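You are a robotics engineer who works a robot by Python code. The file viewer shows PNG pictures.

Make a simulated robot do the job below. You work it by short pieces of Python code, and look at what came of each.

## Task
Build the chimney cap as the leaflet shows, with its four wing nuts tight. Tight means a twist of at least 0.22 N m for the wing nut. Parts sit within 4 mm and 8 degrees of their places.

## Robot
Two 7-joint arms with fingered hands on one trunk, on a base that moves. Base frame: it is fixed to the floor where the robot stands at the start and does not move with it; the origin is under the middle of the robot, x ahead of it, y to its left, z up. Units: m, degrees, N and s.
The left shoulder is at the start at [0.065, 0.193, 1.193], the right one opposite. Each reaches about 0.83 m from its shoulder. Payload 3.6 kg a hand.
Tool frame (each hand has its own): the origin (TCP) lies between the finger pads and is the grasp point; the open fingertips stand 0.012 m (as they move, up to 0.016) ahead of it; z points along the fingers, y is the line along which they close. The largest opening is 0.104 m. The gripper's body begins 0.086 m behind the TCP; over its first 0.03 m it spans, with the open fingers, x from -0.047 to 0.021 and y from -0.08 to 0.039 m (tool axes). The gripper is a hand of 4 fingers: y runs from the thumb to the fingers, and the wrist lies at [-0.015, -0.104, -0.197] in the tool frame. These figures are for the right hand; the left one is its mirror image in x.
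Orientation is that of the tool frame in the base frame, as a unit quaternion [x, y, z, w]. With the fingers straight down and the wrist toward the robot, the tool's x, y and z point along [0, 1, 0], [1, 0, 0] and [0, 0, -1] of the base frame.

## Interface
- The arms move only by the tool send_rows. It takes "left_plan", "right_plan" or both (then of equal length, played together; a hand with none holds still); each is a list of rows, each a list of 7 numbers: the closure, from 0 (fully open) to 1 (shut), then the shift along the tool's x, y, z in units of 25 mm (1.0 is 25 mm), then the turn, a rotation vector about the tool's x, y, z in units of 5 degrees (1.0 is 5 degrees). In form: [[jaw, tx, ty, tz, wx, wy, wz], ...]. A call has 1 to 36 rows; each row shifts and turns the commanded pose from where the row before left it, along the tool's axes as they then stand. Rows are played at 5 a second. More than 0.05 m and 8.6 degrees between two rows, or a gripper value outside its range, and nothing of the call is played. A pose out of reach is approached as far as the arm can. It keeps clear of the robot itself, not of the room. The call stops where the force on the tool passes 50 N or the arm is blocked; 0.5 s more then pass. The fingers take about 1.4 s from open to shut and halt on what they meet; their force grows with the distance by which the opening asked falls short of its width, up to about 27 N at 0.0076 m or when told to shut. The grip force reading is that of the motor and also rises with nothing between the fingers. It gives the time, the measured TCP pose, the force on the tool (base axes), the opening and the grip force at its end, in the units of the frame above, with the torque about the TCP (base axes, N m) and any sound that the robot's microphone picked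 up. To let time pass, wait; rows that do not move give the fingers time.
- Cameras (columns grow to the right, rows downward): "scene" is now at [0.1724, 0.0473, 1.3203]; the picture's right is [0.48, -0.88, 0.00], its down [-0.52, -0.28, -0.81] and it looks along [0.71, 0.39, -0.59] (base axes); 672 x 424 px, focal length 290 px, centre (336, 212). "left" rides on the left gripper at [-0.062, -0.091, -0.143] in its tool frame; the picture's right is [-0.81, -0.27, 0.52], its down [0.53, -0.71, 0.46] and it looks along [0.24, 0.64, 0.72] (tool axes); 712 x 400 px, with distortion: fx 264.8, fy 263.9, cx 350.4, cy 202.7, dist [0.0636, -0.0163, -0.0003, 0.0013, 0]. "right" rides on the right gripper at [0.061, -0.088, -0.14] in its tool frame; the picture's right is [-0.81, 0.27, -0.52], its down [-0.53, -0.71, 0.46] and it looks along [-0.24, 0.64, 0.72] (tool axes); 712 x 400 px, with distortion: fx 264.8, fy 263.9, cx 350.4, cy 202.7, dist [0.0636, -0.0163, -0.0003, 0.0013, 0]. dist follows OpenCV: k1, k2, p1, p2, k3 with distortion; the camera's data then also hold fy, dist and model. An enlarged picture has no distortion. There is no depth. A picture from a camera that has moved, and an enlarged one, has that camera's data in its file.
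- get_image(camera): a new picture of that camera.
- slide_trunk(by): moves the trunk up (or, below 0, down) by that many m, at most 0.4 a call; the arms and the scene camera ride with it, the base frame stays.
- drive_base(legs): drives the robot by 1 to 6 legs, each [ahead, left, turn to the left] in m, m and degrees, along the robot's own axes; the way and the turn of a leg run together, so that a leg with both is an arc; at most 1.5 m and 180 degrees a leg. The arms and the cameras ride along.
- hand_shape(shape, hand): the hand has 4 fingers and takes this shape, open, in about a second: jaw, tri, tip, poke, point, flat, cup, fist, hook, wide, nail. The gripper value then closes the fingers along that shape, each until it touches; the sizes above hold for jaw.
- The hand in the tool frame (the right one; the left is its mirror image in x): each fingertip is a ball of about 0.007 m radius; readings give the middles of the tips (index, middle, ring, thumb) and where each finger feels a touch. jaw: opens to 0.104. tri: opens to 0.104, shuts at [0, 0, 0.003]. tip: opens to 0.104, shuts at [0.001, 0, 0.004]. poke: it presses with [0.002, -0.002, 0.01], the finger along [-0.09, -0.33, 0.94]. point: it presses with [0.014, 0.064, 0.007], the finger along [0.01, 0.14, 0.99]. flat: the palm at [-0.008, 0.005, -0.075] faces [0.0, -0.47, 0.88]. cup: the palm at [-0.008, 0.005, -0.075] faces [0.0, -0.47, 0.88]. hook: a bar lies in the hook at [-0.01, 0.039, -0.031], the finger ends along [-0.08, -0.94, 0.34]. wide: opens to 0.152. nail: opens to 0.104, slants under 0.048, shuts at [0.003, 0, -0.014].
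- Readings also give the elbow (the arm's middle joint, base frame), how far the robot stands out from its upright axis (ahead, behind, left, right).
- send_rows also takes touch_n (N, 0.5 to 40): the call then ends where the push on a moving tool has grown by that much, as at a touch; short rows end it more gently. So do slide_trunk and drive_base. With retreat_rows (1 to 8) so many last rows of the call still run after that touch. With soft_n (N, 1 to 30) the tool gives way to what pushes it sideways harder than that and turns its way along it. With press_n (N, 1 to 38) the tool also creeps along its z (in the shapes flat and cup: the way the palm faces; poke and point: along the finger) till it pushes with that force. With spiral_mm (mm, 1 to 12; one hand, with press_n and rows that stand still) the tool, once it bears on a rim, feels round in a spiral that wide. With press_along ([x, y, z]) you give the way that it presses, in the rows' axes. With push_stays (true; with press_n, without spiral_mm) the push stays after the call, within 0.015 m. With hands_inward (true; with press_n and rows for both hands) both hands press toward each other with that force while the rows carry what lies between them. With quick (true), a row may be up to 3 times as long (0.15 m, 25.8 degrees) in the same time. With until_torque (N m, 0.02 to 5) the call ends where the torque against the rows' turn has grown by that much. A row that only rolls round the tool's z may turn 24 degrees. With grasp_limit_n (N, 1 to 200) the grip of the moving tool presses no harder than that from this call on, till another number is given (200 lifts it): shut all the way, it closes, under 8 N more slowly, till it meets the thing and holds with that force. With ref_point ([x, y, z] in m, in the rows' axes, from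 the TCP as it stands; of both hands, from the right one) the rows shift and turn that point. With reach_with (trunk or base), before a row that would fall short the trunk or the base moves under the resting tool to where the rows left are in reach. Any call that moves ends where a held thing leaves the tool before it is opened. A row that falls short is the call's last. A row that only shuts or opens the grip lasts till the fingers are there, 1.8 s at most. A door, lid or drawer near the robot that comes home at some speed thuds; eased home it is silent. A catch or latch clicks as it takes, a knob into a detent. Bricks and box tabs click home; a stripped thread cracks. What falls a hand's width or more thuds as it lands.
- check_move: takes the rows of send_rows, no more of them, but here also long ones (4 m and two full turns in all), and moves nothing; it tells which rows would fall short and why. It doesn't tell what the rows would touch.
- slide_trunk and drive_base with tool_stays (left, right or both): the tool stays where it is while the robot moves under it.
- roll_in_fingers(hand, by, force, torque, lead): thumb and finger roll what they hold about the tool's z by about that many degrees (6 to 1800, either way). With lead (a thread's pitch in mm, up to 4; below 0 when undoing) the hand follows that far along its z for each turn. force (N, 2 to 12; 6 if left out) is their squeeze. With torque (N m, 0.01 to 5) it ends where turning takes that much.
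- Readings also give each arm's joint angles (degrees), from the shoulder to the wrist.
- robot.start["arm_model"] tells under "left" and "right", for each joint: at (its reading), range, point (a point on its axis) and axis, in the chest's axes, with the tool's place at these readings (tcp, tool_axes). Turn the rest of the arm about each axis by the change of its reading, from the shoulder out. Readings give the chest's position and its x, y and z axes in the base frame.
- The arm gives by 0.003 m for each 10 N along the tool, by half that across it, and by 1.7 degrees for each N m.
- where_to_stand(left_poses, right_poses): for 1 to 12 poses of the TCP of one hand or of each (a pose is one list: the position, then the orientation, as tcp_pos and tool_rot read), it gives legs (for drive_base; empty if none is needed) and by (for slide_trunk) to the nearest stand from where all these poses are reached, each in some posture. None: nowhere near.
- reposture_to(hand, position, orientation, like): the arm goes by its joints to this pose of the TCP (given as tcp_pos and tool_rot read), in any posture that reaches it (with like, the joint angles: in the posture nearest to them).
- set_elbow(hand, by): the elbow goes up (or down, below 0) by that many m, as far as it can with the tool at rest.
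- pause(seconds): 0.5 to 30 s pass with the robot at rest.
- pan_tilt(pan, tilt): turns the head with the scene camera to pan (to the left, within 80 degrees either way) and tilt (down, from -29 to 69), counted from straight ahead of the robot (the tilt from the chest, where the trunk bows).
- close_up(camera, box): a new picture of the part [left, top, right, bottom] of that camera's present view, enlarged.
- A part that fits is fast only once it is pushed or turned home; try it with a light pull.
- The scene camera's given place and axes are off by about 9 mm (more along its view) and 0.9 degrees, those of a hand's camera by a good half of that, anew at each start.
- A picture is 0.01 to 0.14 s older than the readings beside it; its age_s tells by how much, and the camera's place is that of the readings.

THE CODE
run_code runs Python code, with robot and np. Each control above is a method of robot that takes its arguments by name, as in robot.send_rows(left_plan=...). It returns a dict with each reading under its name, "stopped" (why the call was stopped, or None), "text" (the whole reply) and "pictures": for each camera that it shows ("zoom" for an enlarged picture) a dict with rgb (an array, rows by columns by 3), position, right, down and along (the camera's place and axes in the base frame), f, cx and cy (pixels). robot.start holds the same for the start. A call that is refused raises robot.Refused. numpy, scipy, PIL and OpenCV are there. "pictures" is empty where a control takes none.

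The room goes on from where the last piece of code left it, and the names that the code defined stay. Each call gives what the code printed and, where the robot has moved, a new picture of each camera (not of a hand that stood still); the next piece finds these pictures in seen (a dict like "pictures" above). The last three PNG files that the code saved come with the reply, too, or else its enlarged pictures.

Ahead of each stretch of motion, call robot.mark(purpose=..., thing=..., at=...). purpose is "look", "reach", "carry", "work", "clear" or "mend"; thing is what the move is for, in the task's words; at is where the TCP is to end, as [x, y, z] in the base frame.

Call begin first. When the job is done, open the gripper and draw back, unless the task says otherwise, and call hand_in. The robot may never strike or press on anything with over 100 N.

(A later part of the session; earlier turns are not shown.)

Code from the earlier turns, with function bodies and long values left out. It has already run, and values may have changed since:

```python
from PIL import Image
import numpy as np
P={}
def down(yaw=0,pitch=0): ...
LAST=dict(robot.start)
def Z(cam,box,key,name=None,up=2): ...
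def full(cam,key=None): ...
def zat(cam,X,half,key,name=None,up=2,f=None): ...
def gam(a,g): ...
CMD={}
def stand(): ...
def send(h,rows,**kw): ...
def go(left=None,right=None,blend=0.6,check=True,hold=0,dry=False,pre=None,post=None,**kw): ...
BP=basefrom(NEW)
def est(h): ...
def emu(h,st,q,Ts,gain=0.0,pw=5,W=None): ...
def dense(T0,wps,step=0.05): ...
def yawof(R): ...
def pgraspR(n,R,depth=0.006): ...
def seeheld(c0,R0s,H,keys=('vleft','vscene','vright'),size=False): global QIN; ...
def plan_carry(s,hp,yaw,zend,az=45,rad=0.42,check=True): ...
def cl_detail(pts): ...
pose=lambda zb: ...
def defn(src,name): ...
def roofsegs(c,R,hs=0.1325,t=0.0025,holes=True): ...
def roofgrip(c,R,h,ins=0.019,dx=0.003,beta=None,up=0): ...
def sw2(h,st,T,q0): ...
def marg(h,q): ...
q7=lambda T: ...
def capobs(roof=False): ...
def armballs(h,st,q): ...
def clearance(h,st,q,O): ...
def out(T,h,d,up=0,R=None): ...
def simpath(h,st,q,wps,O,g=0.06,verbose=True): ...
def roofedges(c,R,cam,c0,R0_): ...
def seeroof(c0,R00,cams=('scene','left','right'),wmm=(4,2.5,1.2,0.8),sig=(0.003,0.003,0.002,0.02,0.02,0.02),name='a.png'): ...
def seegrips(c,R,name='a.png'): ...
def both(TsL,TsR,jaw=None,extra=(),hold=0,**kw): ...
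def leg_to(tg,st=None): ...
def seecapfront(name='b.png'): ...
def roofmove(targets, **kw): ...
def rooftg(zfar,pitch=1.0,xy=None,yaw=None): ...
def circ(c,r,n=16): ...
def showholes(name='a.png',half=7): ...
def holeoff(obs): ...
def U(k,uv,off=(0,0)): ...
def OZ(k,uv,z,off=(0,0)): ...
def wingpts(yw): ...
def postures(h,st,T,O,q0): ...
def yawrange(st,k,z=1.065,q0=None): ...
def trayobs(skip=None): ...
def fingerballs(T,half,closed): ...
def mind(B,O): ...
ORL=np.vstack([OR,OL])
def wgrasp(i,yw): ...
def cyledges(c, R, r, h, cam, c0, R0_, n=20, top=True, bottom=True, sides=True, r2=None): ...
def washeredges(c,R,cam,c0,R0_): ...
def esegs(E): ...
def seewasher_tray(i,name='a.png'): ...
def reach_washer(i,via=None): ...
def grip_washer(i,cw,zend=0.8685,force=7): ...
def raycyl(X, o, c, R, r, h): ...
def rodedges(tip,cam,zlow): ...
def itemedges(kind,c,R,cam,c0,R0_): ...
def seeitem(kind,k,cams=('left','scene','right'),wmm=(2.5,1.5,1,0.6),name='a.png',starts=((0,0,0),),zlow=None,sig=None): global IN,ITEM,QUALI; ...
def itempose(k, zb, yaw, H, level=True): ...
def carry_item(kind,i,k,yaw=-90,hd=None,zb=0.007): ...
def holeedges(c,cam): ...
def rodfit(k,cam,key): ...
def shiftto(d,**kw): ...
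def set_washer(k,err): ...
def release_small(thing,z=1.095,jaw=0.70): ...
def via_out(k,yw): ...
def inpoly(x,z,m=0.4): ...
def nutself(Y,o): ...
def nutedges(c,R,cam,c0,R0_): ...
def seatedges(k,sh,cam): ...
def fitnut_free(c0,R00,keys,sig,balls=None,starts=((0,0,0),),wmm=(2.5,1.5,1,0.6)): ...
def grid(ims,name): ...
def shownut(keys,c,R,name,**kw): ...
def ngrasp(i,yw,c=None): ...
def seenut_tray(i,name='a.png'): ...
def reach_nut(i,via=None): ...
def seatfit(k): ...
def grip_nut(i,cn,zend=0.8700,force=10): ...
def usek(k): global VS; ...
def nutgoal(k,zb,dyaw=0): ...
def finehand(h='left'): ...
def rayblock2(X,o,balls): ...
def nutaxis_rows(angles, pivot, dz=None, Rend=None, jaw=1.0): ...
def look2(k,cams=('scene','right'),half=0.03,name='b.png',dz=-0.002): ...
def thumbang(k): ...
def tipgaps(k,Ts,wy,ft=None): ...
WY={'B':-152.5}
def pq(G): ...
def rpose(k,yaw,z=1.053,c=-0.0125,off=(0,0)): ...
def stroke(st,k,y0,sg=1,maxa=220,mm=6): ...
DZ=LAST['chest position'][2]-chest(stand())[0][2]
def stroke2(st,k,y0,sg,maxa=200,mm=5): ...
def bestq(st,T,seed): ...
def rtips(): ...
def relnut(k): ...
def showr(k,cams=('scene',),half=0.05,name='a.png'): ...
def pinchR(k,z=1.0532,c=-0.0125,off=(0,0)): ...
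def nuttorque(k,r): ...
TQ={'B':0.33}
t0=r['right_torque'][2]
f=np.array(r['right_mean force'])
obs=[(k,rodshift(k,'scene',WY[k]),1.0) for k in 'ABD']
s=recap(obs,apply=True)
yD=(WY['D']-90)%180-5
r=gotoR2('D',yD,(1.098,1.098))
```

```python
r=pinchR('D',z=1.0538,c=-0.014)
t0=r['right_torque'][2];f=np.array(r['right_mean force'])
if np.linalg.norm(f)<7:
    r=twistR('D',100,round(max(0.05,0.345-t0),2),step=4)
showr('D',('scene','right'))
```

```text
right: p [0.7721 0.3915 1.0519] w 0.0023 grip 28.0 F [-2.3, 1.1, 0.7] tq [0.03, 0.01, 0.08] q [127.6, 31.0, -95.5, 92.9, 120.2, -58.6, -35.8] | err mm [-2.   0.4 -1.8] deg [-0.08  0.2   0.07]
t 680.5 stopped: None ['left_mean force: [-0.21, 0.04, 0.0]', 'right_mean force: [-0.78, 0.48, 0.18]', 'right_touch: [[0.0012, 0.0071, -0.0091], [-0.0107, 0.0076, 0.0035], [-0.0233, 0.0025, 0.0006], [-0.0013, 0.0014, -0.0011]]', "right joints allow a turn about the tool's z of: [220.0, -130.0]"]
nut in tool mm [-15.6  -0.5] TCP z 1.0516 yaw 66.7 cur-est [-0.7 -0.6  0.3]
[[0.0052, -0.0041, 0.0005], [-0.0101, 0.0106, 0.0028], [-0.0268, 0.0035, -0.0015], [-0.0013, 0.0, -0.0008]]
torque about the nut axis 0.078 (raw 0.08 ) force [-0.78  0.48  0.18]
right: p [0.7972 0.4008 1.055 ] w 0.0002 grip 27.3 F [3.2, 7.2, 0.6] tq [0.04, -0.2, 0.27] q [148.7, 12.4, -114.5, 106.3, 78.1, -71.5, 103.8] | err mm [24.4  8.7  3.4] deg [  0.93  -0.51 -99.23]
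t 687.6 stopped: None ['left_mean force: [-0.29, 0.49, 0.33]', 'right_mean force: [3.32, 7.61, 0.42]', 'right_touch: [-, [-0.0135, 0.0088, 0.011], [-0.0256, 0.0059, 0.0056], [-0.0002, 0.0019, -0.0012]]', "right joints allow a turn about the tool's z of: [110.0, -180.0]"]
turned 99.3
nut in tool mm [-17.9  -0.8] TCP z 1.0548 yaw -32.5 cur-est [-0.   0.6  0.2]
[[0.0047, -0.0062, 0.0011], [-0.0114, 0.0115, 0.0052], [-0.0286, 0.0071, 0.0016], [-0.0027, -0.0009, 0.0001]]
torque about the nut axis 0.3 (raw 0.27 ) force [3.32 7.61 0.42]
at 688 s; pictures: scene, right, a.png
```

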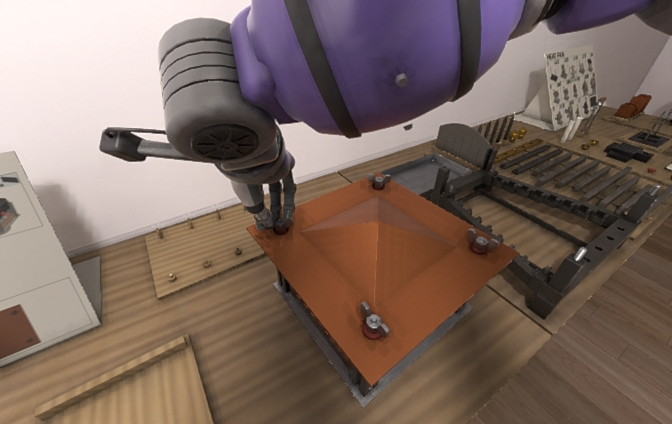

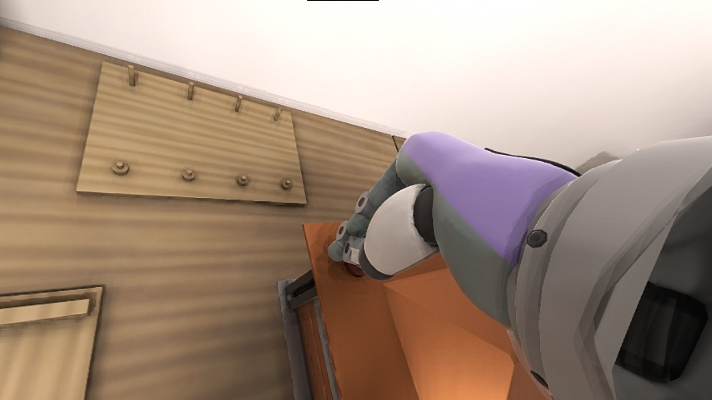

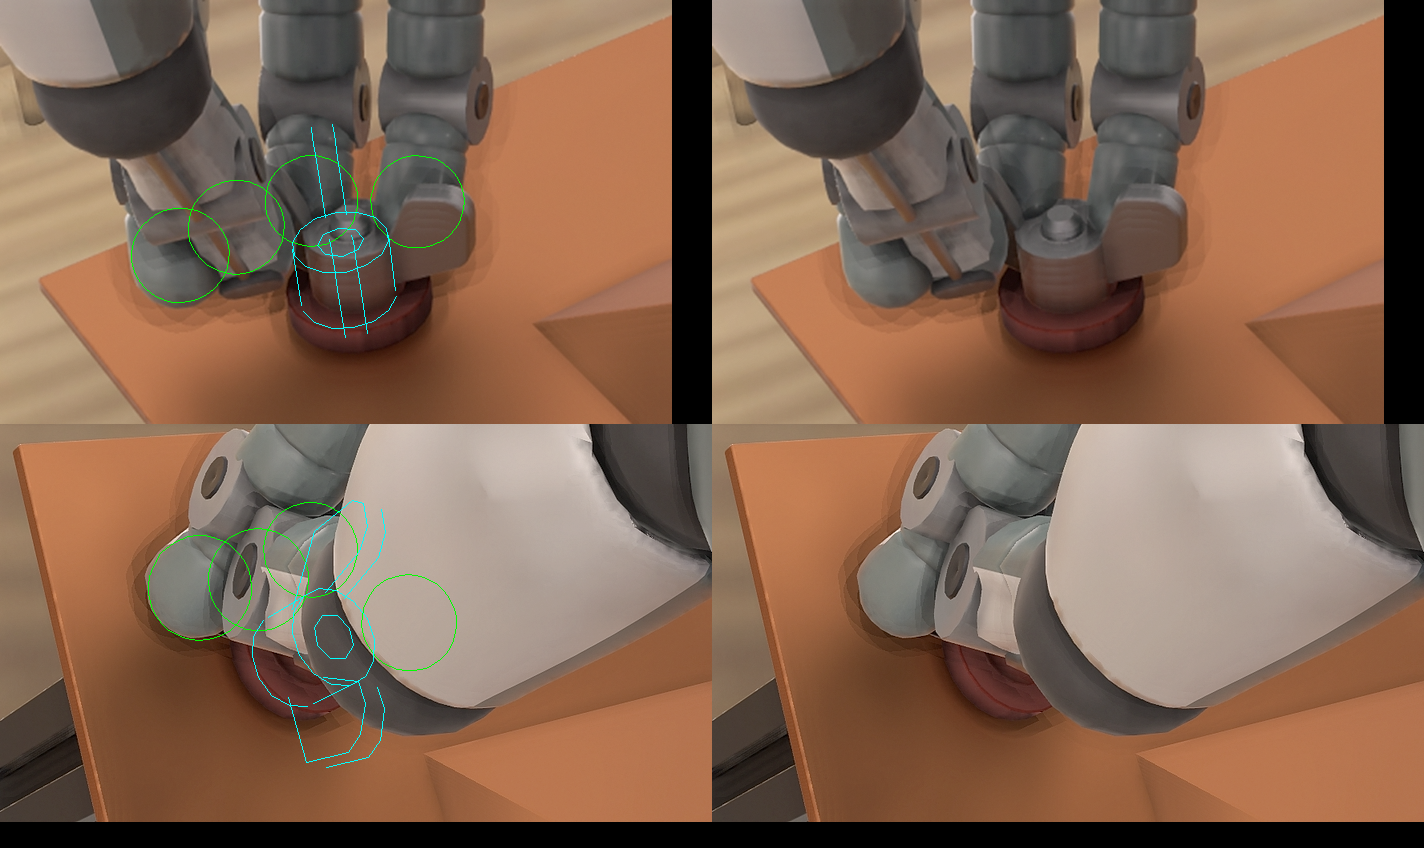

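```python
T=est('right');CMD['right']=T;robot.mark(purpose='work',thing='wing nut',at=T[0].tolist())
rows=[[1.0,0.0014/0.025,0,0,0,0,2/5]]+[[1.0,0,0,0,0,0,3/5]]*4+[[1.0,0,0,0,0,0,0]]*2
r=send('right',rows,until_torque=0.10,ref_point=[-0.0165,0.001,0.0])
print('turned',round((yawof(T[1])-yawof(est('right')[1]))%360,1))
obs=[(k,rodshift(k,'scene',WY[k]),1.0) for k in 'ABC'];s=recap(obs,apply=True)
for k in 'ABC': WY[k]+=np.degrees(s[2])
relnut('D');print(LAST['right_fingertips']);nuttorque('D',r);showr('D',('scene','right'))
```

```text
right: p [0.8026 0.3993 1.0554] w 0.0002 grip 26.9 F [3.7, 6.8, 0.1] tq [0.01, -0.17, 0.3] q [145.6, 8.7, -111.5, 101.0, 80.2, -82.1, 113.3] | err mm [ 5.4 -0.9  0.6] deg [  0.14  -0.22 -14.02]
t 689.1 stopped: None ['left_mean force: [0.05, 0.03, 0.21]', 'right_mean force: [3.33, 7.31, -0.29]', 'right_touch: [-, [-0.0136, 0.0089, 0.0125], [-0.0258, 0.0054, 0.0049], [-0.001, 0.0004, 0.0002]]', "right joints allow a turn about the tool's z of: [90.0, -190.0]"]
turned 14.2
A scene q 91 [-3.4  0.6] | B scene q 94 [ 0.7 -1.2] | C scene q 81 [2.9 0.5] | 
cap moved mm [ 1.  -0.6] deg -1.32 res [-0.  -0.1  0.1  0.1 -0.   0.1]
nut in tool mm [-18.3   2.8] TCP z 1.0546 yaw -46.7 cur-est [0.9 1.7 0.8]
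[[0.0047, -0.0062, 0.0011], [-0.0114, 0.0115, 0.0052], [-0.029, 0.0082, 0.0015], [-0.0027, -0.0009, 0.0001]]
torque about the nut axis 0.335 (raw 0.3 ) force [ 3.33  7.31 -0.29]
at 689 s; pictures: scene, right, a.png
```

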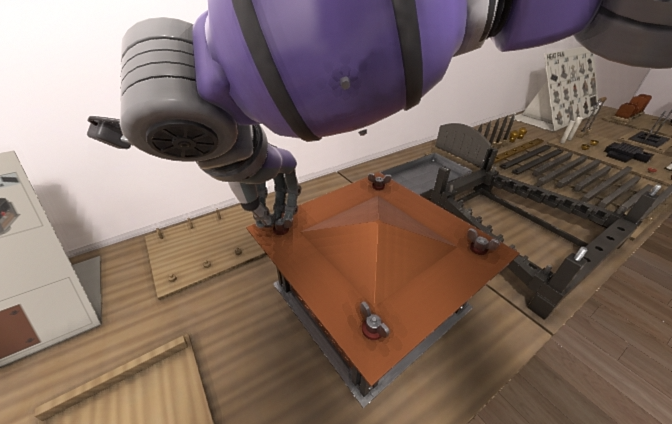

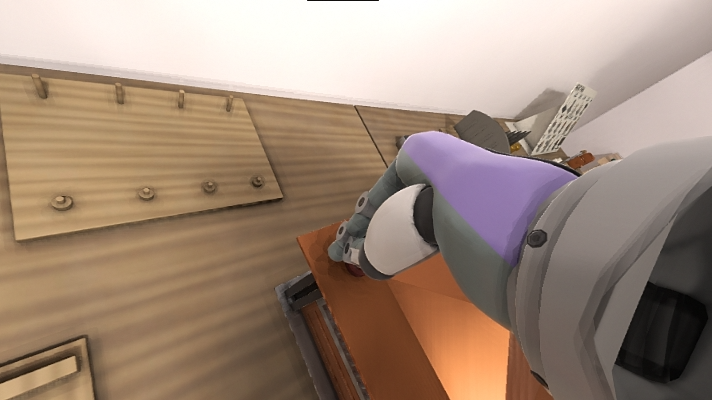

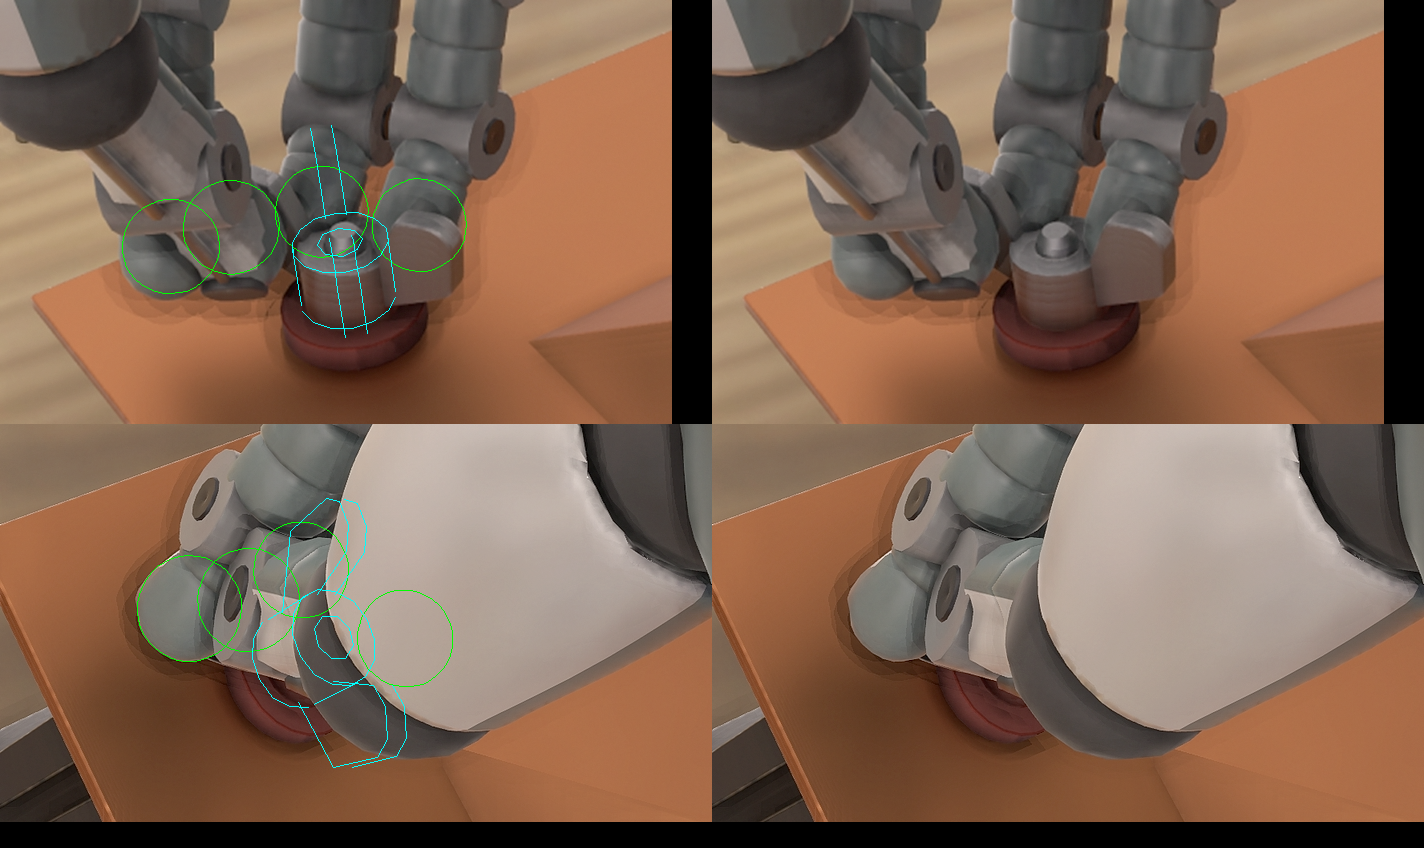

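```python
TQ['D']=0.33
T=est('right');PKR=(np.array([0.50,0.06,1.15]),down(15))
w=[(T[0]+[0,0,0.016],T[1],0.4),(T[0]+[0,0,0.06],T[1],0.7),(np.array([0.68,0.24,1.15]),down(-15),0.9,0.4),(PKR[0],PKR[1],0.9,0.1)]
st=(*stand(),DZ);o=emu('right',st,np.radians(LAST['right_joint angles']),dense(T,[x[:2] for x in w]),0.08)
print([round(marg('right',x[0])) for x in o],[round(float(clearance('right',st,x[0],ORL)[0]),3) for x in o])
robot.mark(purpose='clear',thing='wing nut',at=PKR[0].tolist())
r=go(right=w,blend=0.45,pre=[0.68])
```

```text
[25, 21, 20, 18, 18, 17, 17, 18, 18, 19, 19] [0.038, 0.074, 0.091, 0.093, 0.092, 0.107, 0.112, 0.102, 0.108, 0.128, 0.155]
right: p [0.4954 0.0597 1.1556] w 0.0962 grip 0.1 F [0.5, -0.7, -1.0] tq [0.05, -0.04, 0.0] q [149.1, 94.8, -88.4, 106.1, 112.7, -90.0, -20.9] | err mm [-4.6 -0.3  5.6] deg [ 0.01  0.57 -0.62]
t 695.0 stopped: None ["right joints allow a turn about the tool's z of: [90.0, -80.0]"]
at 695 s; pictures: scene, right
```

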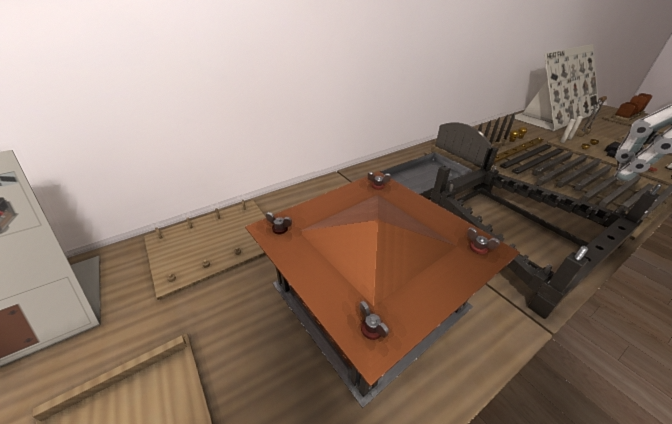

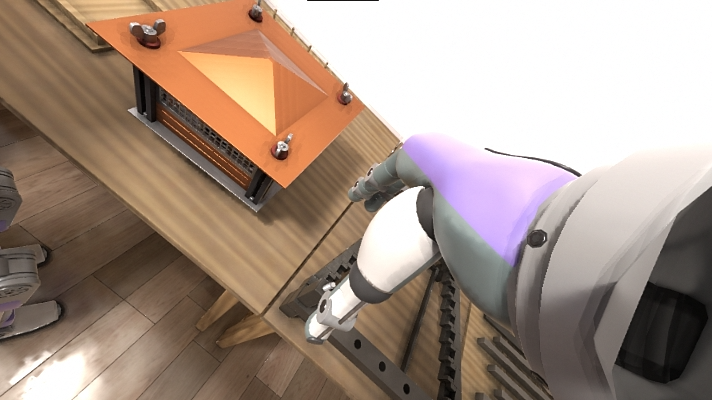

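```python
WY['D']=-135
obs=[(k,rodshift(k,'scene',WY[k]),1.0) for k in 'ABCD'];s=recap(obs,apply=True);print(BP)
ims=[]
for k in 'ABCD':
    gap,WY[k]=seeon(k,[-0.0005],[WY[k]],cams=('scene',),hand=False,name='tmp.png');ims.append(Image.fromarray(gam(P['vscene']['rgb'],0.8)))
im=Image.new('RGB',(1344,848))
for i,a_ in enumerate(ims): im.paste(a_,((i%2)*672,(i//2)*424))
im.save('nuts.png')
c=np.r_[BP[:2],0.96];ims=[]
zat('right',c,165,'k1');zat('left',c,110,'k2');zat('scene',c,200,'k3')
f=full('left');Z('left',[170,260,400,390],'k4')
im=Image.new('RGB',(1424,848))
for i,q in enumerate(('k1','k2','k3','k4')): im.paste(Image.fromarray(gam(P[q]['rgb'],0.75)),((i%2)*712,(i//2)*424))
im.save('cap.png')
```

```text
A scene q 99 [-0.1 -0.1] | B scene q 93 [-0.2  0. ] | C scene q 97 [-0.  -0.1] | D scene q 76 [-0.1  0.1] | 
cap moved mm [0.1 0.1] deg -0.01 res [-0.   0.1  0.1 -0.1 -0.1  0.1 -0.  -0.1]
[0.7029 0.281  4.3556]
rod A q 120 gap mm -0.66 wing yaw -177.9 xy [-0.   0.1] tilt [-0.6 -0.9] shifts [0.1 0.1]
rod B q 115 gap mm -0.56 wing yaw -167.8 xy [0.1 0. ] tilt [-2.9 -0.1] shifts [-0.   0.1]
rod C q 106 gap mm -0.67 wing yaw -134.2 xy [-0.  -0.1] tilt [-3.  -1.5] shifts [-0.   0.1]
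rod D q 119 gap mm -0.41 wing yaw -140.6 xy [0.  0.1] tilt [ 0.1 -3. ] shifts [0. 0.]
at 695 s; pictures: tmp.png, nuts.png, cap.png
```

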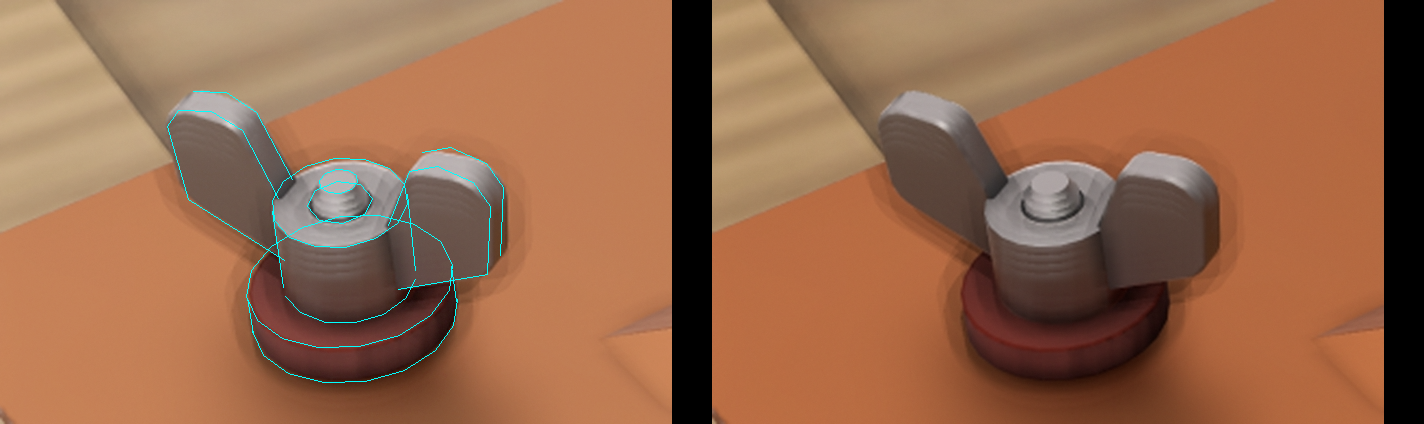

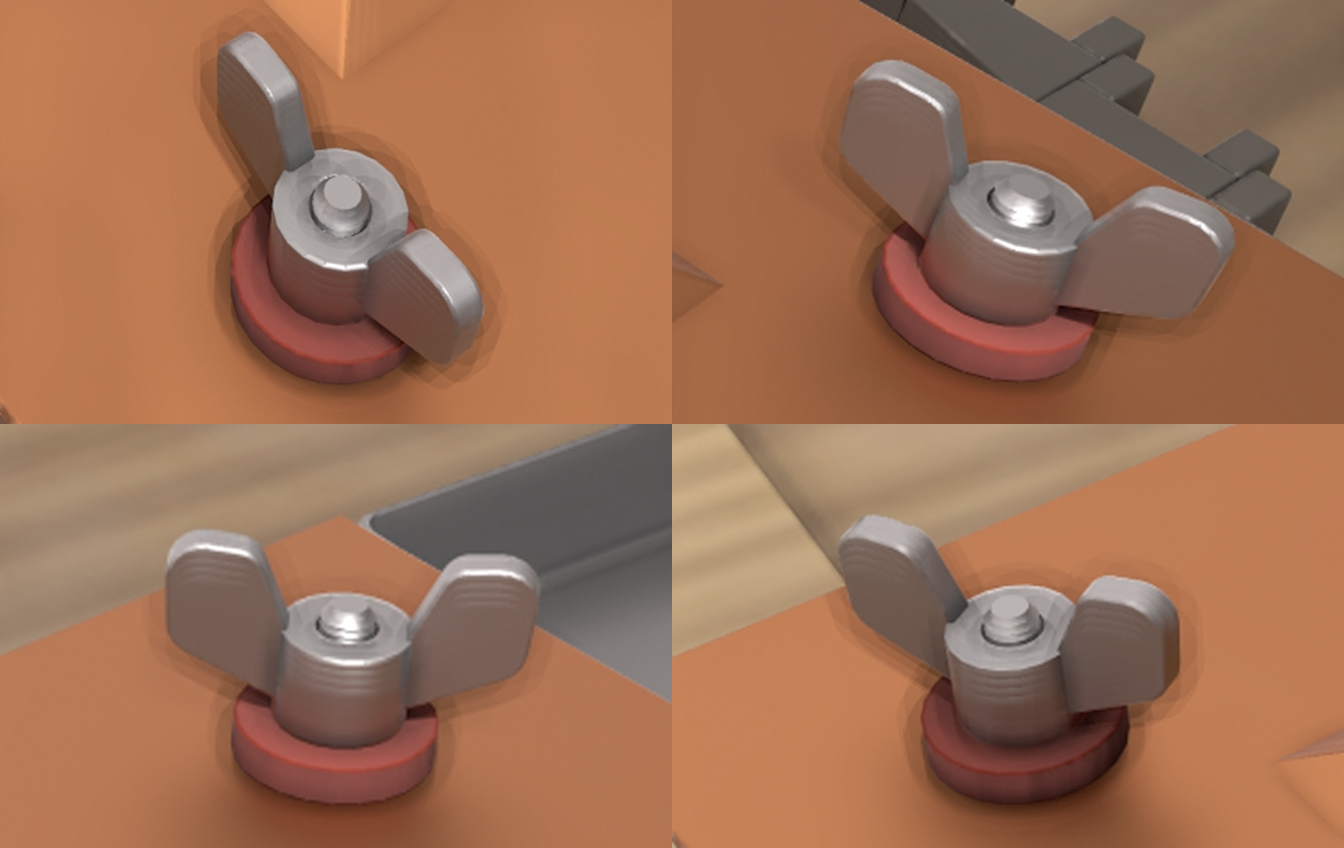

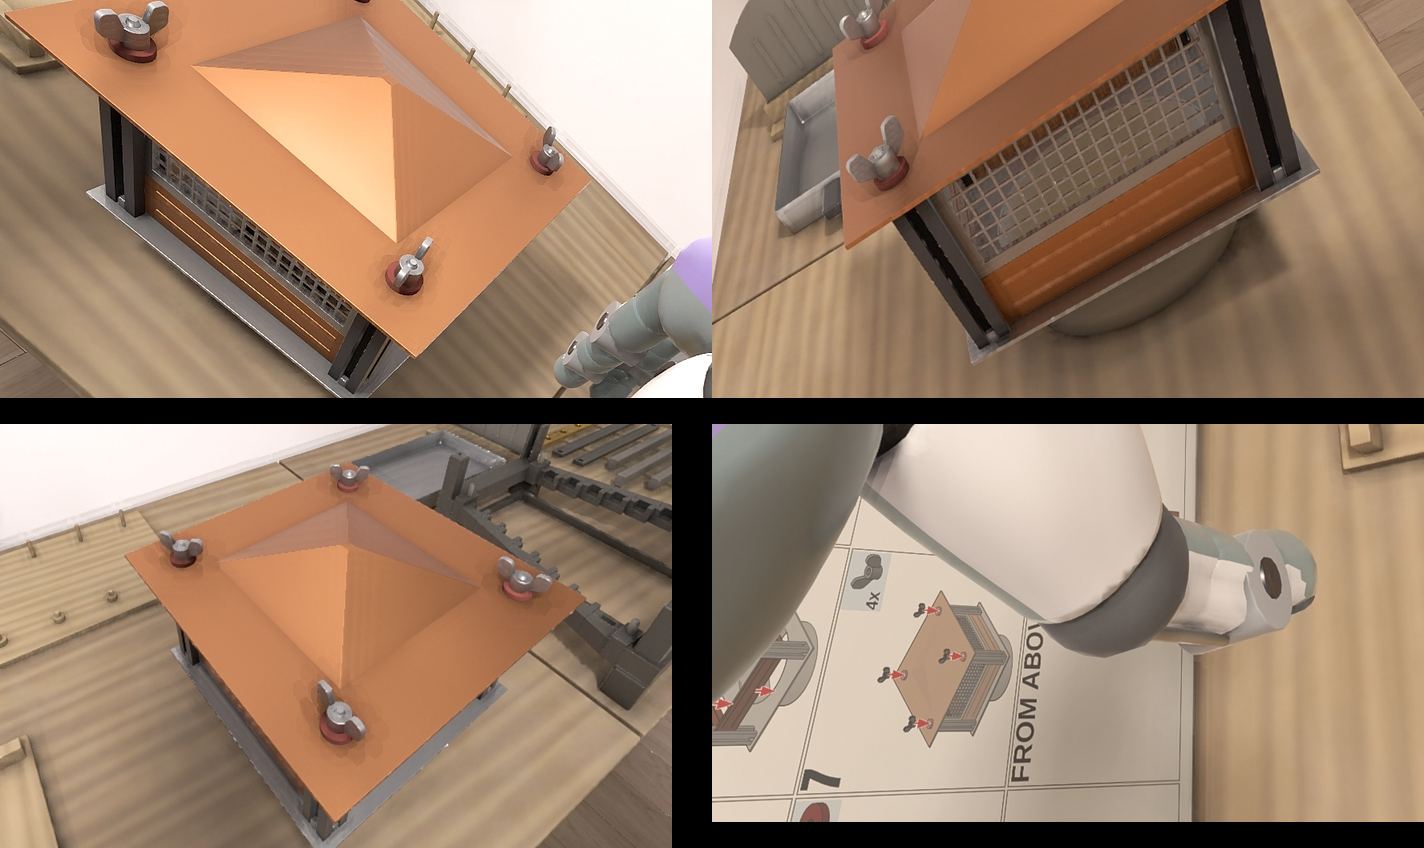

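Request:
hand_in()

```text
Handed in.
```

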